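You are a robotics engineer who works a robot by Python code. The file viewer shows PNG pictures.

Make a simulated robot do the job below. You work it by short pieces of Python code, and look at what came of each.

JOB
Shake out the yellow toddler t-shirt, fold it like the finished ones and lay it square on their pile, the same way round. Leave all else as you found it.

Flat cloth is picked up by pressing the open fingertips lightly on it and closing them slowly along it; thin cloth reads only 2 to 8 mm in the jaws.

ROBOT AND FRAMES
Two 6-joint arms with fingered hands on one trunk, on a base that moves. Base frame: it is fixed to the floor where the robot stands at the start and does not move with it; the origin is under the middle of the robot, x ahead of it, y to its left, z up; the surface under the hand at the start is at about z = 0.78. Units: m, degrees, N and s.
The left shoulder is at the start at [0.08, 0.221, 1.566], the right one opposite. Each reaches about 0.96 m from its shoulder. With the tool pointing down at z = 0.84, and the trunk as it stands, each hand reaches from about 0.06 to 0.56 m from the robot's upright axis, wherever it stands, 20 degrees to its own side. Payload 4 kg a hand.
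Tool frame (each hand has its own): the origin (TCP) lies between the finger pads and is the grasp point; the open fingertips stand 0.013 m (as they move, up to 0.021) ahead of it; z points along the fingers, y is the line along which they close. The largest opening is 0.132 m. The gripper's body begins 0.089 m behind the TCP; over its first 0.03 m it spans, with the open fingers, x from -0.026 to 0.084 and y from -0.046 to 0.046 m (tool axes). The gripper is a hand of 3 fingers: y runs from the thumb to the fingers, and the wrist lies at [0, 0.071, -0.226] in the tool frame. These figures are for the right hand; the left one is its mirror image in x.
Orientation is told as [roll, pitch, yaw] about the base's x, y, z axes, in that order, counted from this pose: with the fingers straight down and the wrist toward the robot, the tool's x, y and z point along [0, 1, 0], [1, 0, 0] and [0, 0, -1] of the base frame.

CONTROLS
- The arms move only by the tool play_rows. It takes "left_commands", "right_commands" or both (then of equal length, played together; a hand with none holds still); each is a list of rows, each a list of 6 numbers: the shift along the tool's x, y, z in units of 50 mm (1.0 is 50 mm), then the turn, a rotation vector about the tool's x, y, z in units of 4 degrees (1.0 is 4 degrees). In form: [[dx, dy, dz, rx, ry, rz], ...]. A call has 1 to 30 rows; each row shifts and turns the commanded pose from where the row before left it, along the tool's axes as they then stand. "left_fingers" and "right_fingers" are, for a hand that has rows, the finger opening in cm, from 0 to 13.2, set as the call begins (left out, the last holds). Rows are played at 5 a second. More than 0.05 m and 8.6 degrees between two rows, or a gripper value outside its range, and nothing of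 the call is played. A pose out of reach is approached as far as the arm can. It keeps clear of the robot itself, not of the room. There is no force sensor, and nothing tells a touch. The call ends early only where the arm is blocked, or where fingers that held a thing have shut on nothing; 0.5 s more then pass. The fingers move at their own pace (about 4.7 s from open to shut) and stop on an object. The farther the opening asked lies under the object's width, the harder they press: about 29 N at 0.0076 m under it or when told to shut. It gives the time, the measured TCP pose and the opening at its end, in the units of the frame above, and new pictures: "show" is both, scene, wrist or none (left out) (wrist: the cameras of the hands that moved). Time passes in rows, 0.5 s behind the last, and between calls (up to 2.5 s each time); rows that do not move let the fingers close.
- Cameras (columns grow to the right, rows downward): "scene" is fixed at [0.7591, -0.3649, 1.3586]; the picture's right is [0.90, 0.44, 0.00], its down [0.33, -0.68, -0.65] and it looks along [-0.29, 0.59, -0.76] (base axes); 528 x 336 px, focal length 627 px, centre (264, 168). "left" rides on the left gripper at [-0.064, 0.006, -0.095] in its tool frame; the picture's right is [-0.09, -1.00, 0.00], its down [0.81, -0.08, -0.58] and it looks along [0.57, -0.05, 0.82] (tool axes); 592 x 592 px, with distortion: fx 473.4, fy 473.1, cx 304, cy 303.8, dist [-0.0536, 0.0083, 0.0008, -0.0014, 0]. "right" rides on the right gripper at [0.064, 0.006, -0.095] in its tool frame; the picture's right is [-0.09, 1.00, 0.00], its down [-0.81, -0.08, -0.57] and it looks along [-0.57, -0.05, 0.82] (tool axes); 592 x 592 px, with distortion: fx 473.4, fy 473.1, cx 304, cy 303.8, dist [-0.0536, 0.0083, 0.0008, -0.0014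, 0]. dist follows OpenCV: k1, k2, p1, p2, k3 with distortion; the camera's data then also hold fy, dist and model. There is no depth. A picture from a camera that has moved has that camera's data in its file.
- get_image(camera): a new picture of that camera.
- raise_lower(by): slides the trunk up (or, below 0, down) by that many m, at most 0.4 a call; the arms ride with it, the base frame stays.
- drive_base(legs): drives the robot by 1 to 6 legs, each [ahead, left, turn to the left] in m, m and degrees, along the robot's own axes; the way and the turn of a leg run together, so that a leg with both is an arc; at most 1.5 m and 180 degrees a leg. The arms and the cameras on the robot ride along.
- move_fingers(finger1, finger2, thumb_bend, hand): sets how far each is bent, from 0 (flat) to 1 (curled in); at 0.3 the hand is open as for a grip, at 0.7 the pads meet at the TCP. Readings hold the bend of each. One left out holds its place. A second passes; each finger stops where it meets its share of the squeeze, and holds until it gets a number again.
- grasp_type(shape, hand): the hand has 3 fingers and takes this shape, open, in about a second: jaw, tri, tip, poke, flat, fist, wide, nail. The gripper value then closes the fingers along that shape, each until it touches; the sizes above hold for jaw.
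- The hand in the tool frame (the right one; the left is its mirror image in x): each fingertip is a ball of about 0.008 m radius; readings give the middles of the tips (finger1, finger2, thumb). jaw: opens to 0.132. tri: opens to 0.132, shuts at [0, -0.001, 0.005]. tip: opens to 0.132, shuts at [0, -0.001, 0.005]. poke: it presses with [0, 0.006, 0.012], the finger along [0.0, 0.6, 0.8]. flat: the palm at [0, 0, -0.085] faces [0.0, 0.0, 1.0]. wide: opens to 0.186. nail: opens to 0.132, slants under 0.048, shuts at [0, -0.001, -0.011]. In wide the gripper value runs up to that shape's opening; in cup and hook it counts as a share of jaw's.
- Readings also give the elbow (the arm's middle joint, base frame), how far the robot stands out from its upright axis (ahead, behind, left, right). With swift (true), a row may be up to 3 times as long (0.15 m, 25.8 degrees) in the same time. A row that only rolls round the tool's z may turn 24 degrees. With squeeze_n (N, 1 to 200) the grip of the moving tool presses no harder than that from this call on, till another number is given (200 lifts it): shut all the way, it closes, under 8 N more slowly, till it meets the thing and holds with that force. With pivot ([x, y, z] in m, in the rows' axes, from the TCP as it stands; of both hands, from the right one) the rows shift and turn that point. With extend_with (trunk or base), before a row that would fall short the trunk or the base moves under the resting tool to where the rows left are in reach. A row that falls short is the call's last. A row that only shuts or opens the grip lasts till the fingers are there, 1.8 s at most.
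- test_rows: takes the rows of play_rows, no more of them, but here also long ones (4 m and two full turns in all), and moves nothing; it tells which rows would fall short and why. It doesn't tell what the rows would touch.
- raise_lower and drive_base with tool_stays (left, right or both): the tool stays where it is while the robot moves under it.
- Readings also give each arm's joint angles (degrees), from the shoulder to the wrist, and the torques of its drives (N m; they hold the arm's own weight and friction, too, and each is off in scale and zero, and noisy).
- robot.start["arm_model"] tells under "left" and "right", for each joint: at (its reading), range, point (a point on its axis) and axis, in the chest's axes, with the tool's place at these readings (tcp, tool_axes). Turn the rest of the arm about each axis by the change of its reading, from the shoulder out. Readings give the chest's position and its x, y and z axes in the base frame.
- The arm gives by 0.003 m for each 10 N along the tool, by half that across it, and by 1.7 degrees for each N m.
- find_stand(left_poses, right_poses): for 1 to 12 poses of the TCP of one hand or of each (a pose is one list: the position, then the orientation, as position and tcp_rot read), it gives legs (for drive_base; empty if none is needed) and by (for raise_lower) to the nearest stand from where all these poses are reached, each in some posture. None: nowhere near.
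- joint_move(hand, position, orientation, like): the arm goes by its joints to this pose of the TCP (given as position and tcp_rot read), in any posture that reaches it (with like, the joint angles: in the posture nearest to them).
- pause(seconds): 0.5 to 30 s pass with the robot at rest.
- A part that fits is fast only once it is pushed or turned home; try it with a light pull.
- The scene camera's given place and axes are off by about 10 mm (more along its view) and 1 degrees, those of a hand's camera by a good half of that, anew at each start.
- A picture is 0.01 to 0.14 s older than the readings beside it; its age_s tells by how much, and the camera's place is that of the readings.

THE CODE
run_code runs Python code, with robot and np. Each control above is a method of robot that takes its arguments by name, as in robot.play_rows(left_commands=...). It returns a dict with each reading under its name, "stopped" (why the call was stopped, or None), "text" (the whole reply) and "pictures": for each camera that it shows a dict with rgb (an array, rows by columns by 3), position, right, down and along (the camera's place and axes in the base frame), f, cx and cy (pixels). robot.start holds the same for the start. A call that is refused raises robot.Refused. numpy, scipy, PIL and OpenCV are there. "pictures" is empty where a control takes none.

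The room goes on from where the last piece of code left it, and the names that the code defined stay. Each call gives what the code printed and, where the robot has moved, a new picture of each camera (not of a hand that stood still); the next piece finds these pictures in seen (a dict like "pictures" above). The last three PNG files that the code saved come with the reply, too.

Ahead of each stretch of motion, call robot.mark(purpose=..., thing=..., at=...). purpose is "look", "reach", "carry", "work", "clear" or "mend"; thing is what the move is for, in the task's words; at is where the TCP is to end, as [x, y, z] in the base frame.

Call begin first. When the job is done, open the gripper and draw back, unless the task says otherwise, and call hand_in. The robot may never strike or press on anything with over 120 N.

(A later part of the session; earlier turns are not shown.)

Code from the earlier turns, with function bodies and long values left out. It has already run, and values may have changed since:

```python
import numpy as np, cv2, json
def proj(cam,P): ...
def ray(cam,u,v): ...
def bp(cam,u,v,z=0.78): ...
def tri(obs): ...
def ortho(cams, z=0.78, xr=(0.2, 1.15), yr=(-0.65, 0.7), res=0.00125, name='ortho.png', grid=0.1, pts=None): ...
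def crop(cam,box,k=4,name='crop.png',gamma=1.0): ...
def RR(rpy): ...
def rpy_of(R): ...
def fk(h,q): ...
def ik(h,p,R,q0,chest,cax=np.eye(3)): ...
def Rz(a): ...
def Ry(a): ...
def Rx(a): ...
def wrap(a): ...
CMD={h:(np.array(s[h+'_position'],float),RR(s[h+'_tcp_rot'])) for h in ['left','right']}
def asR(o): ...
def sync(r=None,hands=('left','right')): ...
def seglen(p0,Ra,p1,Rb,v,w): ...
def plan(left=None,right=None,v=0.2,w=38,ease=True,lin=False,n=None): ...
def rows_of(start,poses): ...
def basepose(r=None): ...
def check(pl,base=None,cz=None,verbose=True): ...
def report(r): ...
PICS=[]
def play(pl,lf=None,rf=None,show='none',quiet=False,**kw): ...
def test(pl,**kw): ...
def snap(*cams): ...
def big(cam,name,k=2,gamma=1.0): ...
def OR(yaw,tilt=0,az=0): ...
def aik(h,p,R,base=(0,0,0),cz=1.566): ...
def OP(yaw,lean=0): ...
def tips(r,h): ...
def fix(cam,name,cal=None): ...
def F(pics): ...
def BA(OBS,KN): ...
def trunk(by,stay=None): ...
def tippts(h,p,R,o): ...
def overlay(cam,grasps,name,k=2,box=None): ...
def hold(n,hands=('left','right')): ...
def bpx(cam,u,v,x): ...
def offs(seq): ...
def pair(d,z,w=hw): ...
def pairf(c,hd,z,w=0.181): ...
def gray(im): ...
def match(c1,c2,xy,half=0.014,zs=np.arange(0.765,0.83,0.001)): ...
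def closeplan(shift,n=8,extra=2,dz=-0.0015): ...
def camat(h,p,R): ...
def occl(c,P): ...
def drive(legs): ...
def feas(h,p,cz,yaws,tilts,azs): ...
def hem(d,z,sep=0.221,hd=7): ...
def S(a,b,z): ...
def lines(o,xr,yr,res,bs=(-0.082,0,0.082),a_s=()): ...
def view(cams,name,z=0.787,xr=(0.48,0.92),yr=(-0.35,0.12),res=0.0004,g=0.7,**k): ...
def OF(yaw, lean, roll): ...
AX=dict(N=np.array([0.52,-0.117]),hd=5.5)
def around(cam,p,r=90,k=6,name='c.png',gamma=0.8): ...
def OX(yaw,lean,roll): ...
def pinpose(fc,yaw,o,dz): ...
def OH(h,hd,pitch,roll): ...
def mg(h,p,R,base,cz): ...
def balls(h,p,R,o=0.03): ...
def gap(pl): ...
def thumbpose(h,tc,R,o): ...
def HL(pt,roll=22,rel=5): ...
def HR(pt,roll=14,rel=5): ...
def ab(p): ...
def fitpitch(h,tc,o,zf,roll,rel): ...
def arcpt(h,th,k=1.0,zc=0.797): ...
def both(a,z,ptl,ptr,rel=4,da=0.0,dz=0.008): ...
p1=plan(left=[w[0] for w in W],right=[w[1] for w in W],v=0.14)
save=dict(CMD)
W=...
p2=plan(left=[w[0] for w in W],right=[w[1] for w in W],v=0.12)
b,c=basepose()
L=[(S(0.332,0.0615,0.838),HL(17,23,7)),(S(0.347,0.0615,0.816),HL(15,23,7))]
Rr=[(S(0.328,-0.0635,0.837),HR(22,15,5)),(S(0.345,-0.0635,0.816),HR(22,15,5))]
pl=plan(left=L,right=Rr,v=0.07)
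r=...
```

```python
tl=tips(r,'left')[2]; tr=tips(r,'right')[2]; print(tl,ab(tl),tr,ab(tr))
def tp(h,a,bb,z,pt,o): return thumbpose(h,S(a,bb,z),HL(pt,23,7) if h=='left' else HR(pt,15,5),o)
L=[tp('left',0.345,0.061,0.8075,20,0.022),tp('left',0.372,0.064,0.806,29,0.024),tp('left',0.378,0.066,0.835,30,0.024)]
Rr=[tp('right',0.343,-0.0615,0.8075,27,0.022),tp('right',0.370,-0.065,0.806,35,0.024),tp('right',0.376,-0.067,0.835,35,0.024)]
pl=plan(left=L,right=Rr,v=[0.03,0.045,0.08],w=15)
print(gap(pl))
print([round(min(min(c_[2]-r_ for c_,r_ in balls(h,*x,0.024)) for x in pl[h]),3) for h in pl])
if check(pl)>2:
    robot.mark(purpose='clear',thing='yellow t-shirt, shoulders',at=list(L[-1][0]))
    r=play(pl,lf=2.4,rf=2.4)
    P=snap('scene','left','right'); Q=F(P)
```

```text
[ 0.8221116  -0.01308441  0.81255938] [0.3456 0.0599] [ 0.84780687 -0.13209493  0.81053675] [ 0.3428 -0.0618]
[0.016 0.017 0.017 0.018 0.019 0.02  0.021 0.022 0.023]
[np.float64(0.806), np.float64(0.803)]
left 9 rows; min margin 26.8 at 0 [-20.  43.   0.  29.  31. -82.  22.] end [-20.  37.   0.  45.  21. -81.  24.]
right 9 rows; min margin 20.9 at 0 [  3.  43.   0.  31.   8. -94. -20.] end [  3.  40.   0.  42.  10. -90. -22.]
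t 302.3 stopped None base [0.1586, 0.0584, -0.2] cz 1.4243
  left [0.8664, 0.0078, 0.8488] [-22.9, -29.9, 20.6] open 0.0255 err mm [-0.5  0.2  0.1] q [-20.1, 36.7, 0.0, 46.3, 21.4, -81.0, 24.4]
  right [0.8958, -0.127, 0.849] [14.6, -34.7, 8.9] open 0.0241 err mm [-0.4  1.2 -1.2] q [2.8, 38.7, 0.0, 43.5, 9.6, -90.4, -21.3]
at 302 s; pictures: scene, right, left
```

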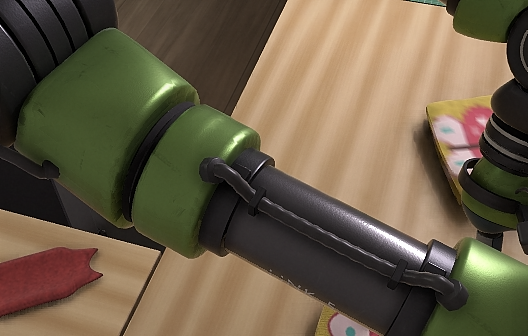

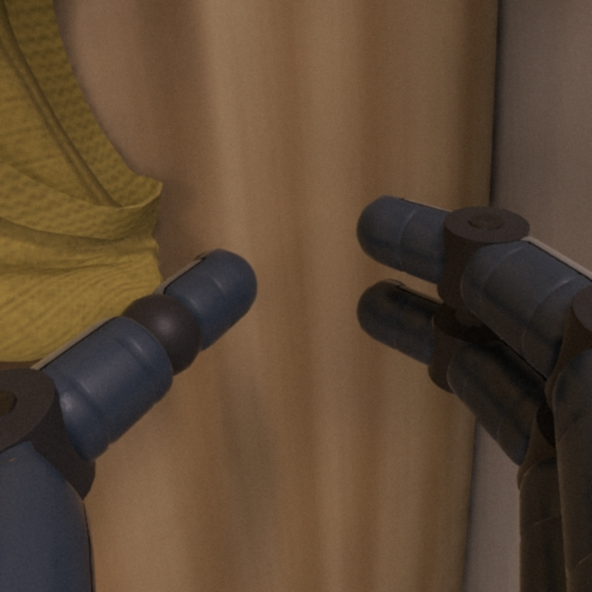

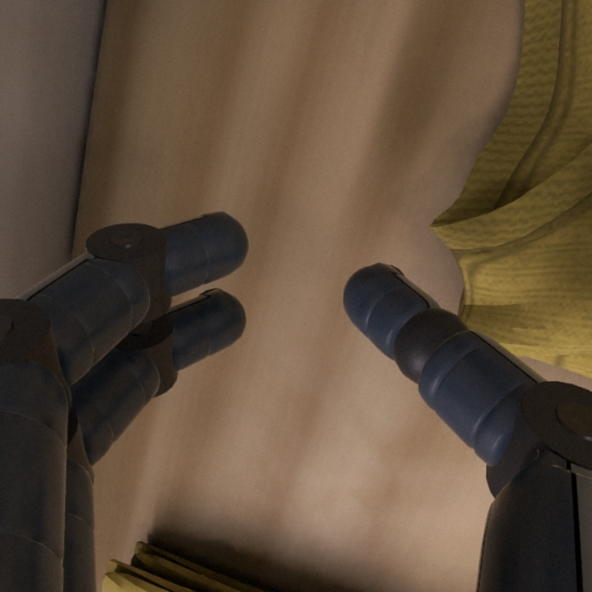

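```python
PH=32.5; PF=np.array([0.727,0.187])   # pile heading and fold-edge midpoint
def SP(a,bb,z): 
    h_=np.radians(PH); return np.array([PF[0]+a*np.cos(h_)-bb*np.sin(h_),PF[1]+a*np.sin(h_)+bb*np.cos(h_),z])
def OS(h,hd,lean,roll):
    "side pinch: fingers outside; lean>0 points fingers ahead; roll>0 leans the hand outward"
    return OX(hd+90,-lean,-roll) if h=='left' else OX(hd-90,lean,-roll)
print(OS('left',0,10,20)[:,2].round(2),OS('right',0,10,20)[:,2].round(2))
def least(h,p,hd,roll,base,cz): return next((l for l in range(-10,61,2) if mg(h,p,OS(h,hd,l,roll),base,cz)>3),None)
for base in [b,(0.1586,0.16,0),(0.19,0.16,0),(0.17,0.16,12)]:
  for cz in (1.42,1.36,1.30,1.26):
    o=[]
    for h,s in (('left',1),('right',-1)):
        o.append([least(h,S(0.32,s*0.072,0.80),13.5,14,b,cz),least(h,S(0.24,s*0.072,1.01),13.5,14,b,cz),least(h,SP(0.02,s*0.068,1.0),PH,14,base,cz),least(h,SP(0.09,s*0.068,0.93),PH,14,base,cz),least(h,SP(0.14,s*0.068,0.84),PH,14,base,cz),least(h,SP(0.14,s*0.068,0.84),PH,0,base,cz)])
    print(base,cz,o)
```

```text
[ 0.17 -0.34 -0.93] [ 0.17  0.34 -0.93]
(0.1586, 0.0584, -0.2) 1.42 [[-10, -10, -10, -10, -10, -10], [12, 24, -10, 14, None, 50]]
(0.1586, 0.0584, -0.2) 1.36 [[-10, -10, -10, -10, -10, -10], [0, 30, 0, 8, 36, 28]]
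(0.1586, 0.0584, -0.2) 1.3 [[-10, -10, -10, -10, -10, -10], [-8, 34, 10, 2, 24, 20]]
(0.1586, 0.0584, -0.2) 1.26 [[-10, -10, -8, -10, -10, -10], [-10, 36, 14, 0, 20, 16]]
(0.1586, 0.16, 0) 1.42 [[-10, -10, -10, -10, -10, -10], [12, 24, 12, 6, 48, 28]]
(0.1586, 0.16, 0) 1.36 [[-10, -10, -10, -10, -10, -10], [0, 30, 20, 0, 26, 16]]
(0.1586, 0.16, 0) 1.3 [[-10, -10, -10, -10, -10, -10], [-8, 34, 26, -4, 16, 8]]
(0.1586, 0.16, 0) 1.26 [[-10, -10, -10, -10, -10, -10], [-10, 36, 30, 10, 12, 6]]
(0.19, 0.16, 0) 1.42 [[-10, -10, -10, -10, -10, -10], [12, 24, 16, -2, 28, 16]]
(0.19, 0.16, 0) 1.36 [[-10, -10, -10, -10, -10, -10], [0, 30, 22, -8, 14, 6]]
(0.19, 0.16, 0) 1.3 [[-10, -10, -10, -10, -10, -10], [-8, 34, 28, 10, 8, 0]]
(0.19, 0.16, 0) 1.26 [[-10, -10, -10, -10, -10, -10], [-10, 36, 30, 16, 4, -2]]
(0.17, 0.16, 12) 1.42 [[-10, -10, -10, -10, -10, -10], [12, 24, 20, -10, 16, 8]]
(0.17, 0.16, 12) 1.36 [[-10, -10, -10, -10, -10, -10], [0, 30, 26, 6, 6, 0]]
(0.17, 0.16, 12) 1.3 [[-10, -10, -10, -10, -10, -10], [-8, 34, 32, 16, 0, -6]]
(0.17, 0.16, 12) 1.26 [[-10, -10, -10, -10, -10, -10], [-10, 36, 34, 20, -4, -10]]
at 302 s; pictures: none, as the robot has not moved
```

```python
L=[(S(0.345,0.085,0.905),OR(58,28,-8)),(S(0.295,0.082,0.955),OS('left',13.5,27,8))]
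Rr=[(S(0.345,-0.09,0.905),OR(-33,32,30)),(S(0.295,-0.085,0.955),OS('right',13.5,28,8))]
pl=plan(left=L,right=Rr,v=0.18,w=42)
G=gap(pl); print(G)
if check(pl)>2 and G.min()>0.008:
    robot.mark(purpose='reach',thing='folded yellow t-shirt, both side edges',at=list(S(0.32,0.07,0.80)))
    r=play(pl,lf=3.6,rf=3.6)
    P=snap('scene','left','right'); Q=F(P)
    view([Q['left']],'vl.png',0.80,(0.62,0.92),(-0.22,0.08),0.0003)
    view([Q['right']],'vr.png',0.80,(0.62,0.92),(-0.22,0.08),0.0003)
```

```text
[0.027 0.035 0.043 0.051 0.057 0.065 0.074 0.081 0.073 0.065 0.058 0.053
 0.048 0.044 0.042]
left 15 rows; min margin 27.3 at 3 [-21.  28.   0.  68.  29. -88.  56.] end [-27.  13.   0.  97.  22. -60. 120.]
right 15 rows; min margin 0.8 at 7 [   9.   30.    0.   71.   31. -114.   18.] end [  14.   20.    0.   86.   56. -101.   68.]
at 302 s; pictures: none, as the robot has not moved
```

```python
Rr=[(S(0.35,-0.09,0.897),OR(-33,36,24)),(S(0.295,-0.085,0.955),OS('right',13.5,28,8))]
pl=plan(left=L,right=Rr,v=0.18,w=42)
G=gap(pl); print(G.min())
if check(pl)>2 and G.min()>0.008:
    robot.mark(purpose='reach',thing='folded yellow t-shirt, both side edges',at=list(S(0.32,0.07,0.80)))
    r=play(pl,lf=3.6,rf=3.6)
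    P=snap('scene','left','right'); Q=F(P)
    view([Q['left']],'vl.png',0.80,(0.62,0.92),(-0.22,0.08),0.0003)
    view([Q['right']],'vr.png',0.80,(0.62,0.92),(-0.22,0.08),0.0003)
```

```text
0.027
left 14 rows; min margin 27.3 at 3 [-21.  28.   0.  69.  30. -88.  57.] end [-27.  13.   0.  97.  22. -60. 120.]
right 14 rows; min margin 5.5 at 7 [   9.   27.    0.   73.   34. -110.   24.] end [  14.   20.    0.   86.   56. -101.   68.]
t 306.4 stopped None base [0.1586, 0.0584, -0.2] cz 1.4243
  left [0.7678, -0.0037, 0.9552] [-26.7, 7.8, 103.8] open 0.0371 err mm [ 0.1 -0.3  0.2] q [-27.6, 13.0, 0.0, 96.7, 21.6, -59.9, 121.0]
  right [0.8074, -0.1647, 0.9539] [27.8, 7.9, -76.4] open 0.0357 err mm [ 0.7  1.1 -1.1] q [13.8, 19.8, 0.0, 86.5, 55.6, -100.5, 67.8]
at 306 s; pictures: scene, right, left, vl.png, vr.png
```

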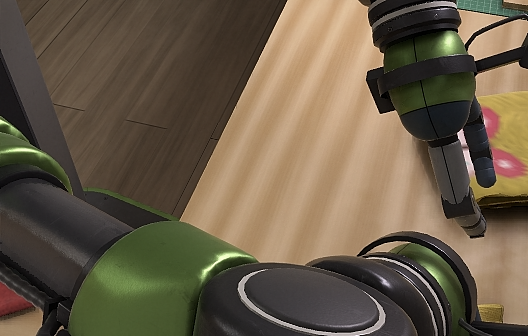

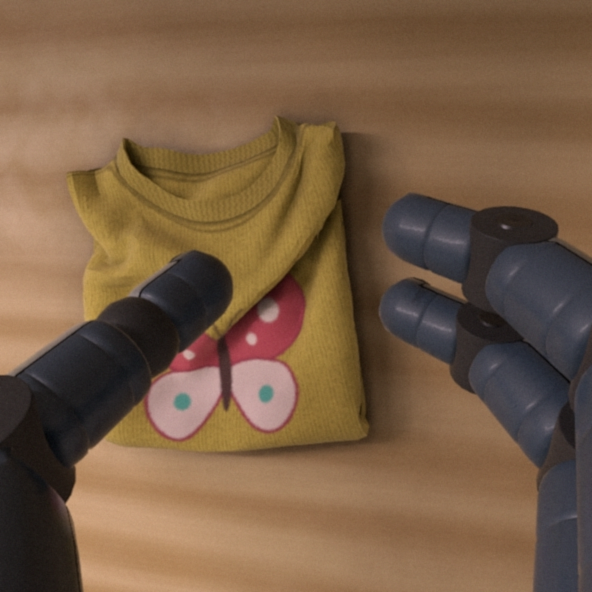

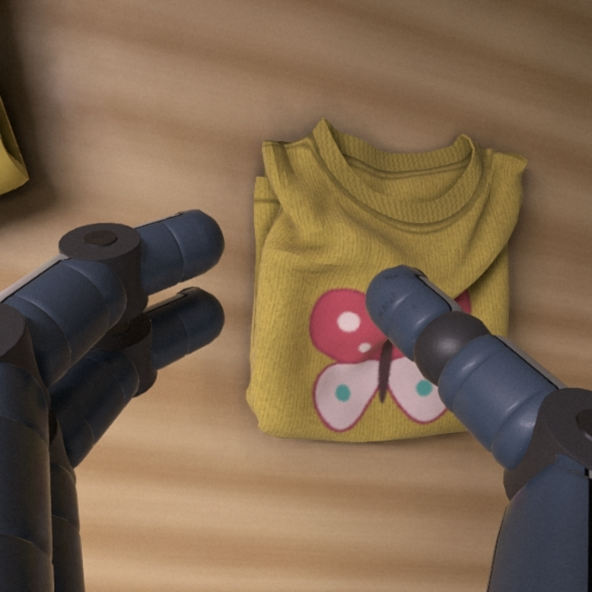

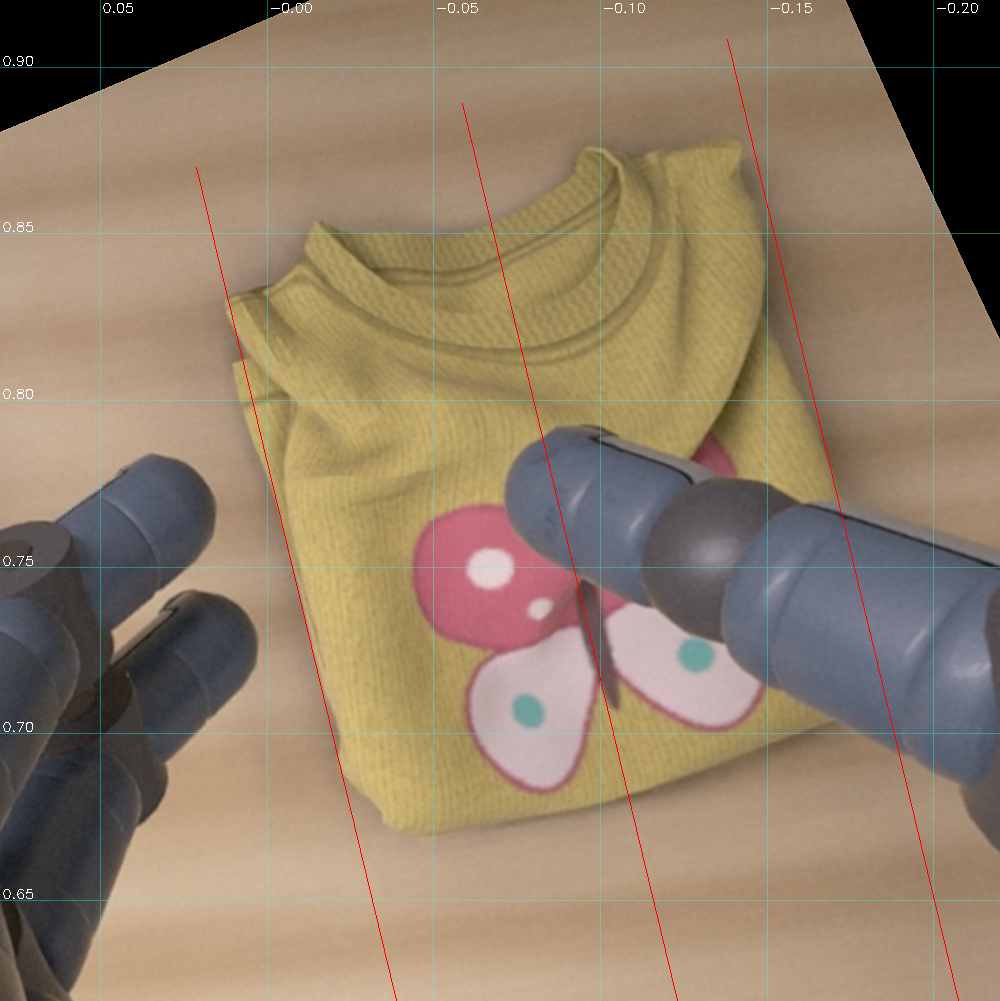

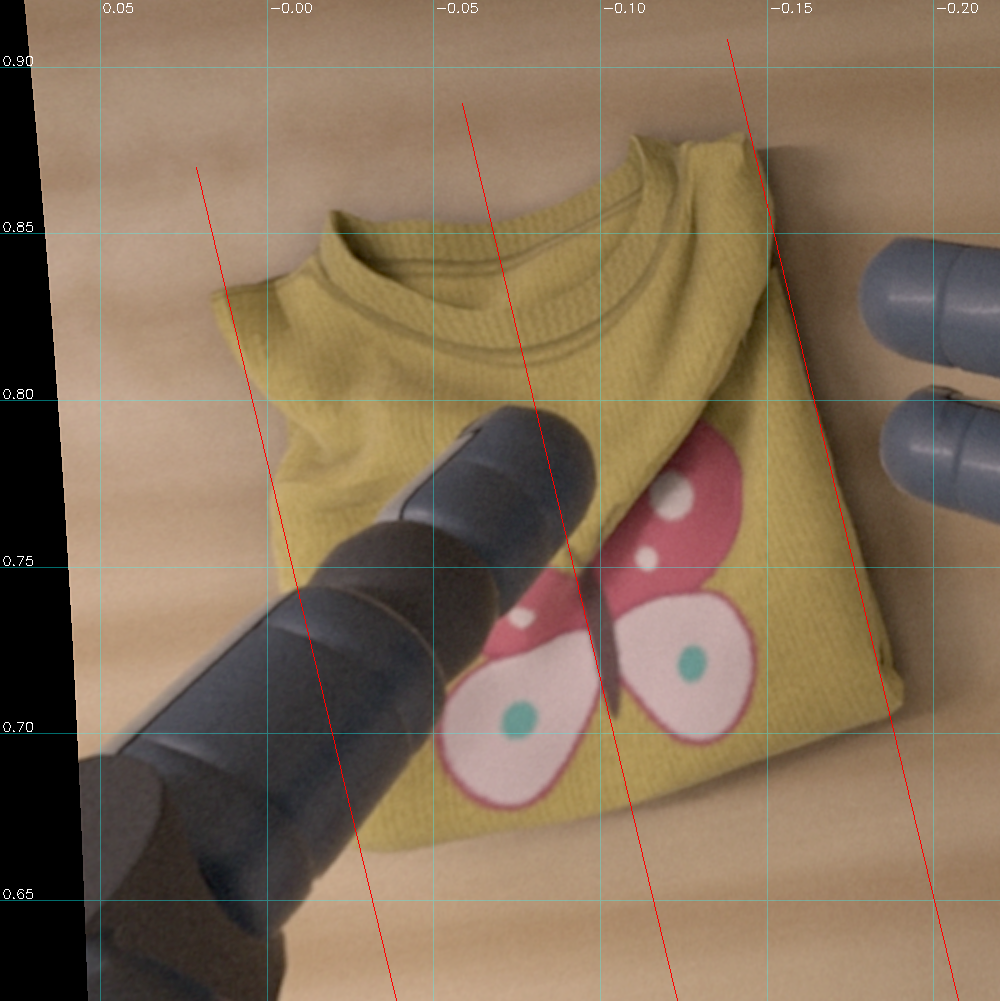

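```python
for n,a_,b_ in [('teal L',(342,393),(182,401)),('teal R',(424,388),(266,393)),('neck L',(323,118),(124,138)),('neck R',(464,134),(277,115)),('sh L',(262,142),(68,172)),('sh R',(527,158),(335,122)),('small L',(364,348),(189,355)),('body end',(382,402),(226,411)),('collar',(405,222),(205,222))]:
    p,e=tri([(Q['left'],*a_),(Q['right'],*b_)]); print(n,p.round(3),ab(p),np.round(e,1).tolist())
print('hem L',ab(bp(Q['left'],256,177,0.79)),'lower L edge',ab(bp(Q['left'],254,235,0.787)),'upper L',ab(bp(Q['left'],268,240,0.80)))
print('lower R edge',[ab(bp(Q['right'],u,v,0.787)) for u,v in ((341,200),(346,250),(352,300))],'upper R',ab(bp(Q['right'],344,170,0.805)))
crop(Q['left'],(235,100,545,450),3,'c1.png',0.75); crop(Q['right'],(50,100,390,460),3,'c2.png',0.75)
# thumb knuckle from the pictures at 271 s
for i in range(len(PICS)-1,0,-1):
    if 'left' in PICS[i] and abs(PICS[i]['left']['position'][0]-0.47)<0.05: print(i,np.round(PICS[i]['left']['position'],3))
```

```text
teal L [ 0.707 -0.077  0.804] [0.2185 0.0245] [[-0.0, 1.3], [0.1, -1.3]]
teal R [ 0.723 -0.128  0.802] [ 0.2225 -0.0288] [[0.0, 1.4], [0.0, -1.5]]
neck L [ 0.857 -0.016  0.793] [0.3788 0.0494] [[0.4, -2.0], [0.4, 1.8]]
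neck R [ 0.884 -0.105  0.781] [ 0.3839 -0.0442] [[0.2, -0.9], [0.1, 0.9]]
sh L [0.831 0.013 0.802] [0.3603 0.0835] [[0.5, -3.3], [0.6, 2.9]]
sh R [ 0.88  -0.143  0.798] [ 0.3716 -0.0797] [[0.4, -1.2], [0.1, 1.3]]
small L [ 0.737 -0.079  0.807] [0.2479 0.0151] [[-0.0, 1.1], [0.0, -1.1]]
body end [ 0.707 -0.105  0.801] [ 0.2119 -0.0025] [[0.0, 2.4], [0.1, -2.4]]
collar [ 0.816 -0.078  0.804] [ 0.324  -0.0021] [[0.1, -0.4], [0.0, 0.4]]
hem L [0.3411 0.0845] lower L edge [0.3082 0.0829] upper L [0.3063 0.0759]
lower R edge [array([ 0.3309, -0.0791]), array([ 0.302 , -0.0801]), array([ 0.2725, -0.0817])] upper R [ 0.3451 -0.0835]
71 [ 0.513 -0.114  1.02 ]
70 [ 0.465 -0.126  0.905]
69 [ 0.492 -0.113  0.936]
68 [ 0.471 -0.123  0.931]
67 [ 0.456 -0.126  0.899]
66 [ 0.475 -0.118  0.946]
14 [0.467 0.102 0.982]
at 306 s; pictures: c1.png, c2.png
```

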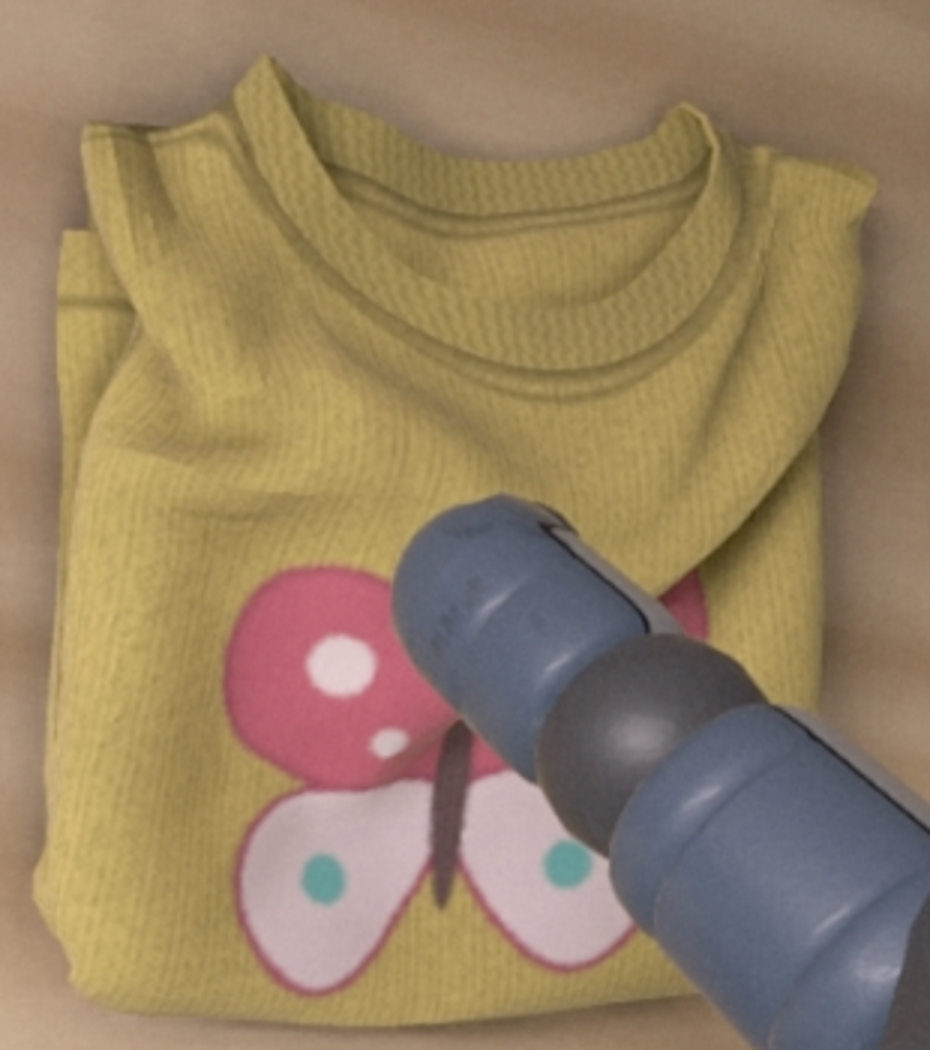

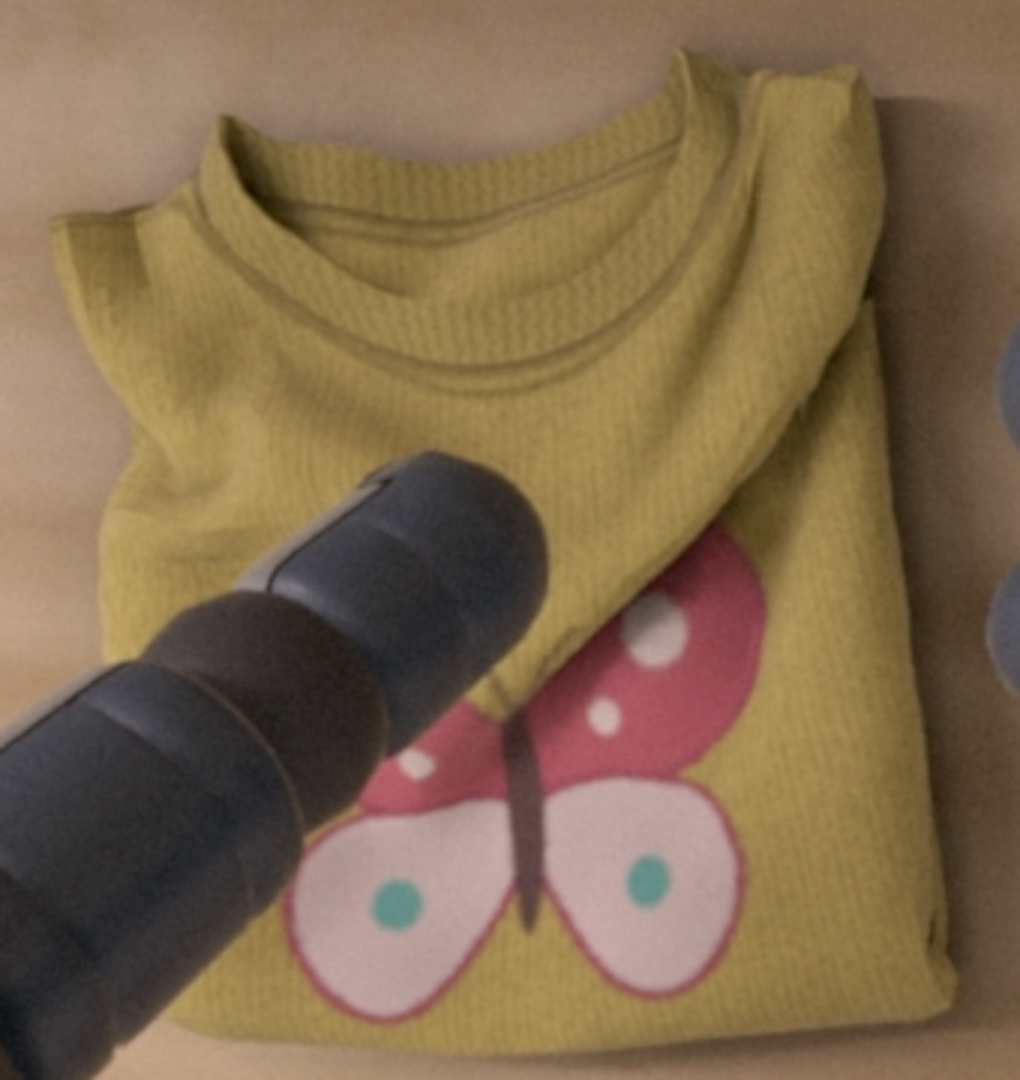

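```python
K=F(PICS[67]); p,e=tri([(K['left'],552,410),(K['scene'],100,241.5)])
Rk=OH('left',18.4,30,21.9); print('knuckle tool frame (thumb tip y=-0.0137)',(Rk.T@(p-np.array([0.4964,-0.0884,0.8001]))).round(4),e)
p,e=tri([(K['left'],84,328),(K['scene'],85+558/8,213+168/8)]); print('finger knuckle',(Rk.T@(p-np.array([0.4964,-0.0884,0.8001]))).round(4),e)
def sidepose(h,a,bt,o,zt,zf,lean,hd=None,frame=S):
    "thumb ball at (a,bt,zt); roll so that the lower finger ball is at zf"
    hd=AX['hd'] if hd is None else hd
    tc=frame(a,bt,zt)
    ro=min(np.arange(-5,35,0.25),key=lambda x:abs(tippts(h,*thumbpose(h,tc,OS(h,hd,lean,x),o),o)[:2,2].min()-zf))
    return thumbpose(h,tc,OS(h,hd,lean,ro),o),ro
gL,ro=sidepose('left',0.314,0.045,0.036,0.7985,0.7885,2); print(ro,[ab(x) for x in tippts('left',*gL,0.036)],tippts('left',*gL,0.036)[:,2].round(4))
gR,ro=sidepose('right',0.314,-0.043,0.036,0.7995,0.7885,2); print(ro,[ab(x) for x in tippts('right',*gR,0.036)],tippts('right',*gR,0.036)[:,2].round(4))
for cz in (1.35,1.33,1.31): print(cz,round(mg('left',*gL,b,cz),1),round(mg('right',*gR,b,cz),1),round(mg('right',*CMD['right'],b,1.4243),1))
overlay(Q['left'],[('left',*gL,0.036),('right',*gR,0.036)],'ovl.png',3,(200,80,560,460))
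overlay(Q['right'],[('left',*gL,0.036),('right',*gR,0.036)],'ovr.png',3,(30,80,400,460))
```

```text
knuckle tool frame (thumb tip y=-0.0137) [-0.0138 -0.0377 -0.0441] [array([-1.5,  1.1]), array([-0.2,  0.2])]
finger knuckle [-0.0195  0.0343 -0.0393] [array([-0.7,  1.2]), array([-0. ,  0.2])]
9.25 [array([0.302 , 0.0971]), array([0.326 , 0.0972]), array([0.314 , 0.0459])] [0.7886 0.7894 0.7978]
10.5 [array([ 0.326, -0.095]), array([ 0.302 , -0.0949]), array([ 0.314 , -0.0439])] [0.7893 0.7884 0.7988]
1.35 49.0 14.4 14.5
1.33 46.5 11.5 14.5
1.31 44.1 8.9 14.5
at 306 s; pictures: ovl.png, ovr.png
```

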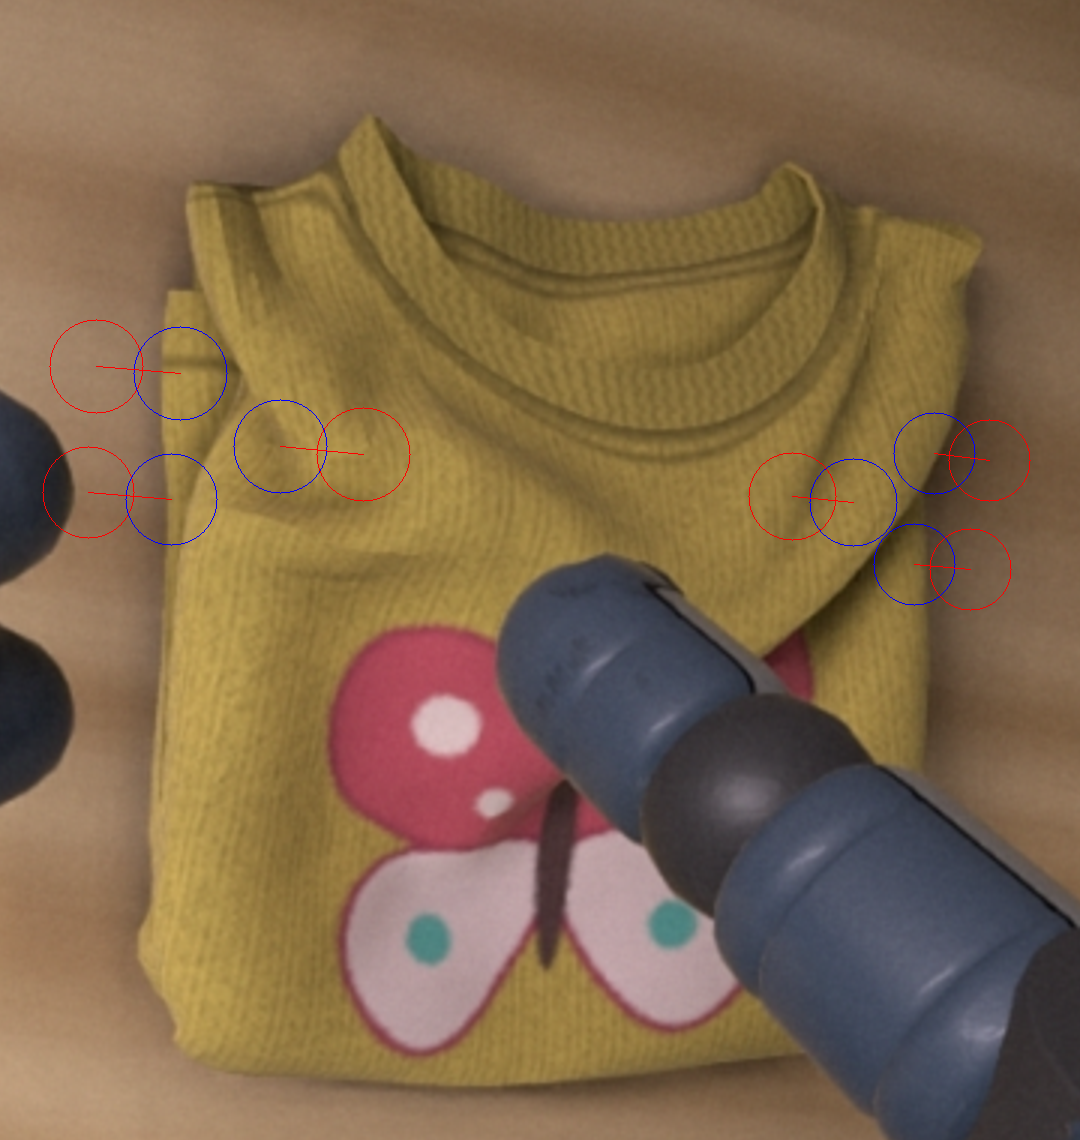

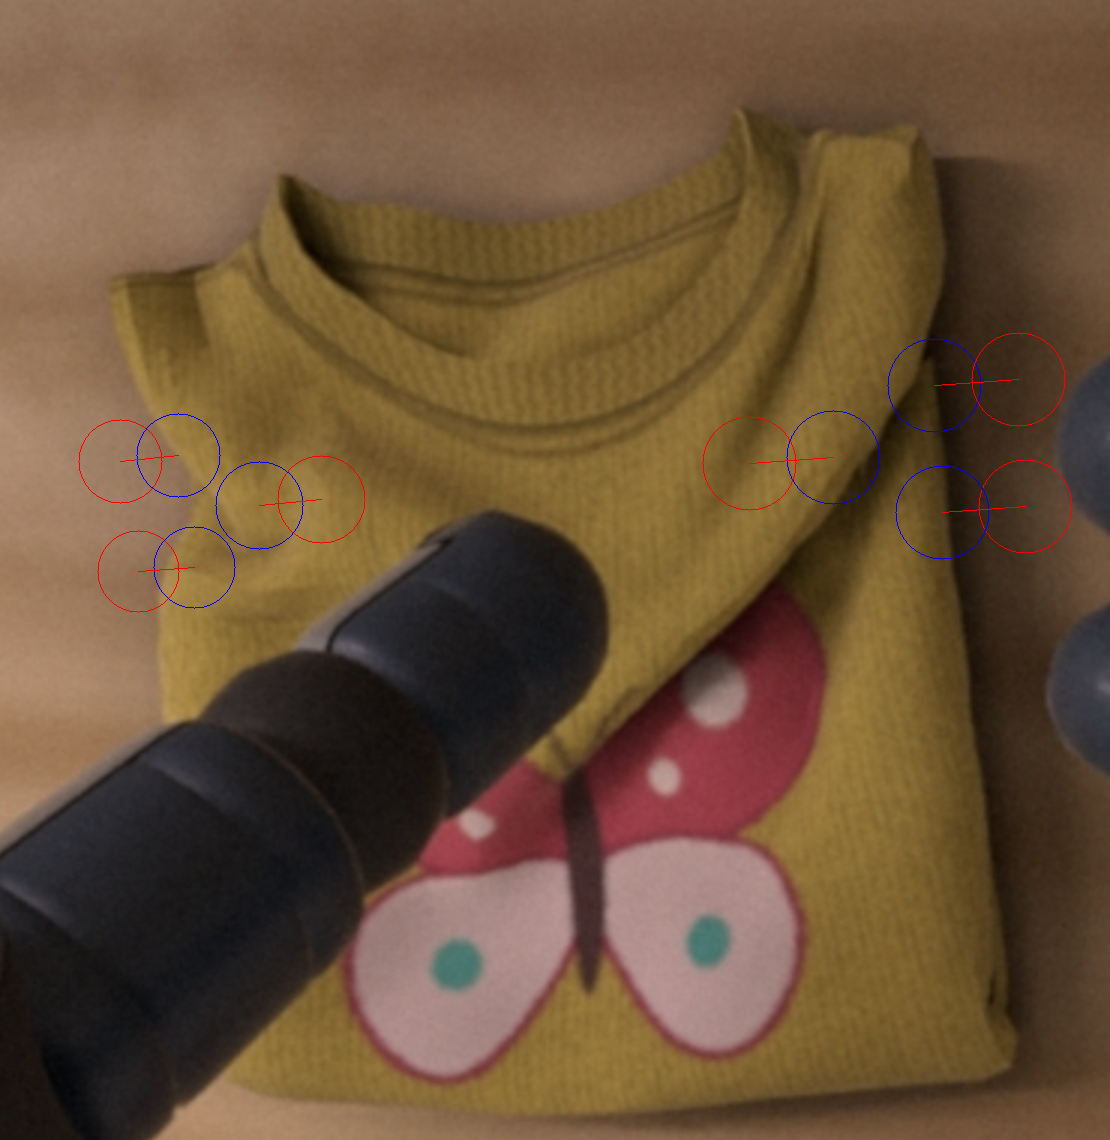

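```python
r=trunk(-0.093)
b,c=basepose()
gL,ro=sidepose('left',0.312,0.046,0.036,0.7995,0.7880,2); print(ro)
gR,ro=sidepose('right',0.311,-0.043,0.036,0.8010,0.7880,2); print(ro)
pl=plan(left=[(gL[0]+[0,0,0.03],OS('left',13.5,6,10)),gL],right=[(gR[0]+[0,0,0.03],OS('right',13.5,8,12)),gR],v=[0.12,0.06])
print(gap(pl))
if check(pl)>2:
    r=play(pl)
    P=snap('scene','left','right'); Q=F(P)
    for h in ('left','right'): print(h,r[h+'_bend'],tips(r,h).round(4))
```

```text
t 308.0 stopped None base [0.1587, 0.0584, -0.2] cz 1.3305
  left [0.7683, -0.0038, 0.8628] [-26.8, 7.8, 103.8] open 0.0371 err mm [ 0.6 -0.4  1.6] q [-27.5, 13.0, 0.0, 96.8, 21.6, -60.0, 121.0]
  right [0.8081, -0.1646, 0.8622] [27.8, 7.8, -76.4] open 0.0357 err mm [1.4 1.2 1. ] q [13.8, 19.9, 0.0, 86.7, 55.7, -100.6, 68.0]
11.0
12.75
[0.038 0.029 0.024 0.024 0.024 0.025 0.025]
left 7 rows; min margin 45.6 at 3 [-20.  25.   0.  77.  40. -69. 119.] end [-19.  26.   0.  70.  44. -68. 116.]
right 7 rows; min margin 9.2 at 3 [  10.   35.    0.   60.   52. -106.   74.] end [   9.   40.    0.   46.   50. -104.   71.]
t 310.1 stopped None base [0.1586, 0.0584, -0.2] cz 1.3306
  left [0.7862, -0.0076, 0.7993] [-2.0, 10.6, 103.9] open 0.0371 err mm [0.1 0.4 1. ] q [-19.4, 25.7, 0.0, 70.8, 42.9, -68.0, 116.4]
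  right [0.8192, -0.1468, 0.7999] [1.9, 12.8, -76.3] open 0.036 err mm [0.5 0.9 1. ] q [9.5, 39.6, 0.0, 46.8, 50.0, -104.5, 71.3]
left [0.59, 0.59, 0.59] [[ 0.7917  0.0189  0.7898]
 [ 0.7681  0.0134  0.7888]
 [ 0.7927 -0.0341  0.8001]]
right [0.59, 0.6, 0.59] [[ 0.8367 -0.1674  0.7894]
 [ 0.8127 -0.1728  0.7891]
 [ 0.813  -0.121   0.8024]]
at 310 s; pictures: scene, right, left
```

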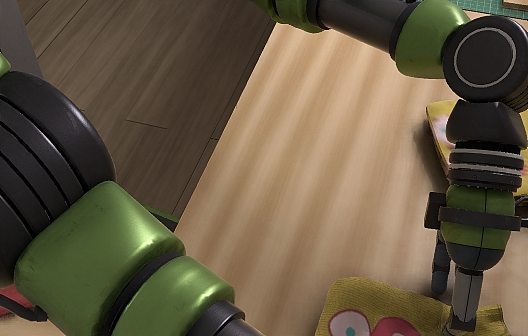

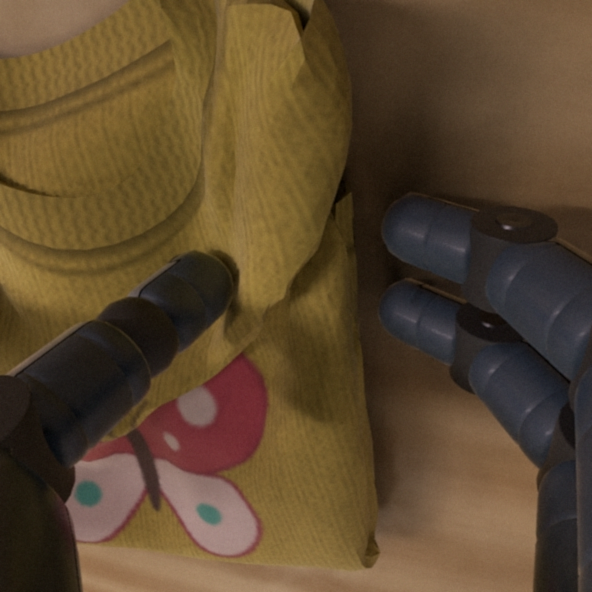

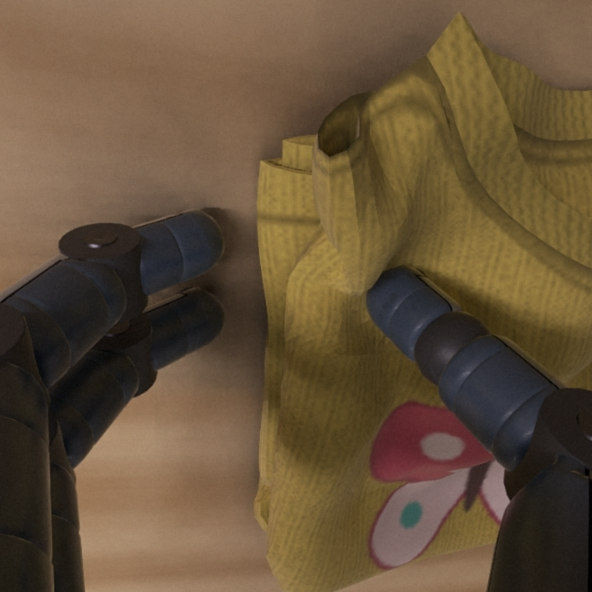

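```python
n=6; cl={'left':[],'right':[]}; ros=[]
for i in range(n+3):
    f=min(1,(i+1)/n); o=0.036-0.029*f
    a_,r1=sidepose('left',0.312,0.046,o,0.7992-0.0007*f,0.7878+0.0015*f,2)
    b_,r2=sidepose('right',0.311,-0.043,o,0.8005-0.0015*f,0.7878+0.0015*f,2+2*f)
    cl['left'].append(a_); cl['right'].append(b_); ros.append((r1,r2))
print(ros); print(gap(cl))
if check(cl)>2:
    r=play(cl,lf=0,rf=0)
    P=snap('scene','left','right'); Q=F(P)
    for h in ('left','right'): print(h,r[h+'_bend'],r[h+'_fingertips'])
    crop(Q['left'],(180,100,460,400),4,'c1.png',0.6)
    crop(Q['right'],(150,100,430,400),4,'c2.png',0.6)
```

```text
[(np.float64(11.5), np.float64(13.0)), (np.float64(12.25), np.float64(13.5)), (np.float64(13.5), np.float64(14.5)), (np.float64(14.75), np.float64(15.5)), (np.float64(16.5), np.float64(17.25)), (np.float64(19.0), np.float64(19.5)), (np.float64(19.0), np.float64(19.5)), (np.float64(19.0), np.float64(19.5)), (np.float64(19.0), np.float64(19.5))]
[0.021 0.017 0.014 0.011 0.009 0.008 0.008 0.008 0.008]
left 9 rows; min margin 47.4 at 0 [-19.  26.   0.  70.  44. -68. 115.] end [-18.  25.   0.  69.  53. -64. 110.]
right 9 rows; min margin 11.0 at 5 [  11.   40.    0.   43.   56. -104.   69.] end [  11.   40.    0.   43.   56. -104.   69.]
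t 312.6 stopped None base [0.1586, 0.0584, -0.2] cz 1.3305
  left [0.7893, -0.0213, 0.7995] [-2.1, 18.7, 103.7] open 0.0 err mm [-0.1  0.4  1.3] q [-18.1, 24.4, 0.0, 69.9, 52.1, -64.1, 110.5]
  right [0.816, -0.1327, 0.7994] [3.7, 19.5, -76.2] open 0.0003 err mm [0.8 1.3 0.8] q [10.5, 39.8, 0.0, 43.7, 56.2, -104.4, 69.1]
left [0.7, 0.7, 0.7] [[-0.0124, 0.0071, 0.0062], [0.0122, 0.0085, 0.006], [0.0001, -0.011, 0.0051]]
right [0.72, 0.71, 0.67] [[0.0114, 0.0042, 0.0059], [-0.013, 0.0036, 0.0049], [-0.0007, -0.0137, 0.0045]]
at 313 s; pictures: scene, right, left, c1.png, c2.png
```

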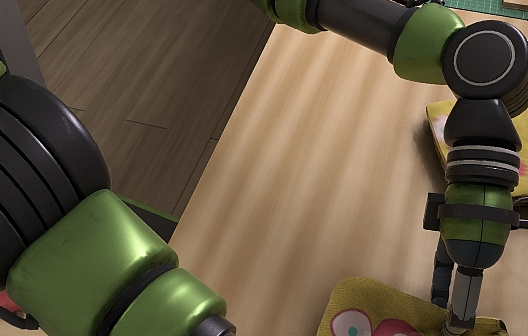

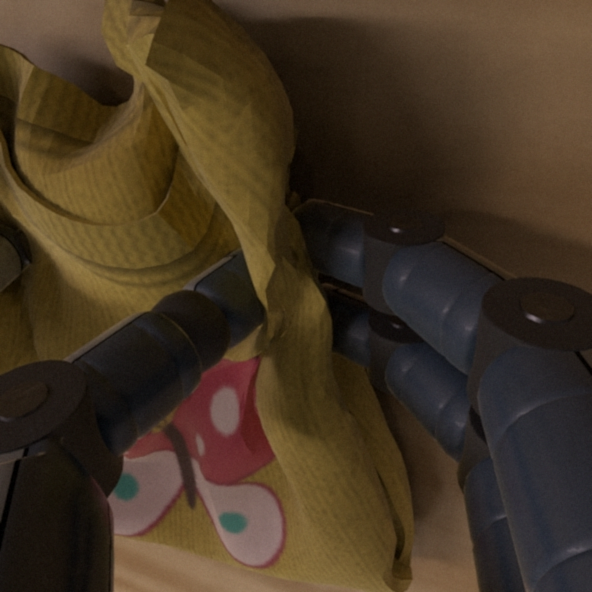

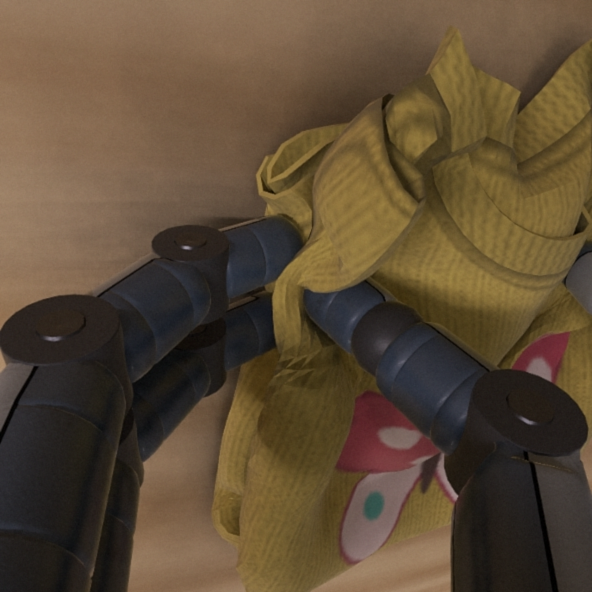

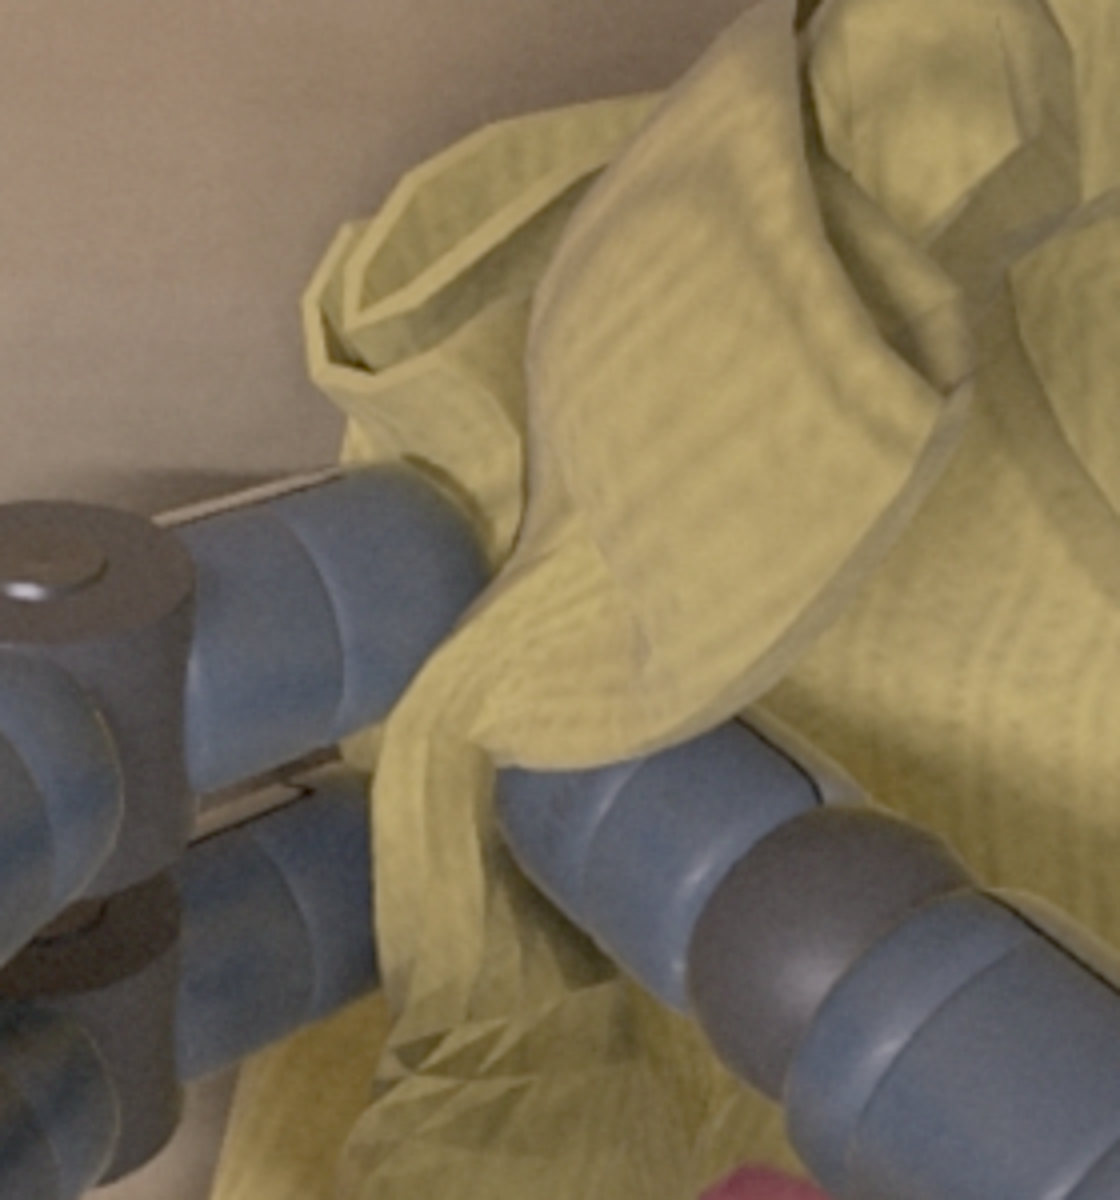

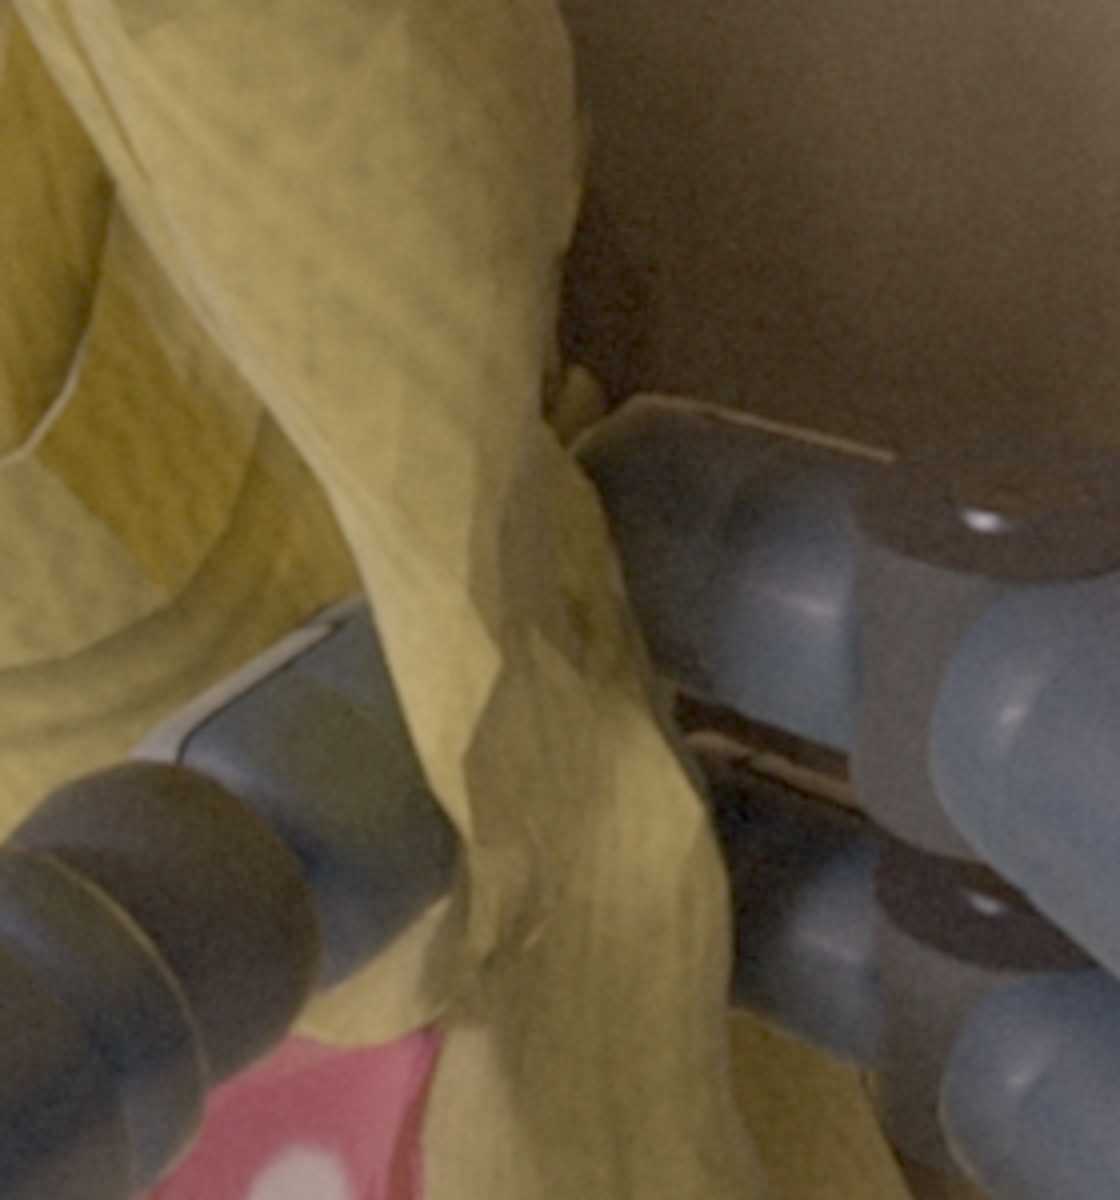

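```python
print(ab(CMD['left'][0]),ab(CMD['right'][0]))
pl=plan(left=[(S(0.305,0.0605,0.845),OS('left',13.5,8,19))],right=[(S(0.304,-0.0575,0.845),OS('right',13.5,10,19))],v=0.07)
if check(pl)>2:
    robot.mark(purpose='carry',thing='folded yellow t-shirt, to the pile',at=list(SP(0.13,0.059,0.84)))
    r=play(pl)
    P=snap('scene','left','right'); Q=F(P)
    for h in ('left','right'): print(h,r[h+'_bend'],r[h+'_fingertips'])
    crop(Q['left'],(150,50,592,592),2,'c1.png',0.6)
    crop(Q['right'],(0,50,450,592),2,'c2.png',0.6)
```

```text
[0.3119 0.0591] [ 0.3107 -0.0561]
left 5 rows; min margin 50.1 at 4 [-20.  21.   0.  83.  46. -65. 116.] end [-20.  21.   0.  83.  46. -65. 116.]
right 5 rows; min margin 7.6 at 4 [  12.   32.    0.   64.   60. -107.   76.] end [  12.   32.    0.   64.   60. -107.   76.]
t 314.4 stopped None base [0.1586, 0.0584, -0.2] cz 1.3305
  left [0.7825, -0.0222, 0.8455] [-7.6, 18.8, 103.7] open 0.0 err mm [ 0.1 -0.2  0.5] q [-19.8, 20.5, 0.0, 83.1, 46.2, -65.0, 116.7]
  right [0.8094, -0.1362, 0.8449] [9.8, 18.9, -76.2] open 0.0 err mm [ 0.4  0.7 -0.1] q [11.6, 32.1, 0.0, 64.4, 60.1, -107.8, 76.3]
left [0.71, 0.71, 0.7] [[-0.0121, 0.0063, 0.0051], [0.0113, 0.006, 0.0054], [-0.0003, -0.0085, 0.004]]
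right [0.72, 0.71, 0.67] [[0.0118, 0.0027, 0.006], [-0.013, 0.0036, 0.0049], [-0.0007, -0.0137, 0.0045]]
at 314 s; pictures: scene, right, left, c1.png, c2.png
```

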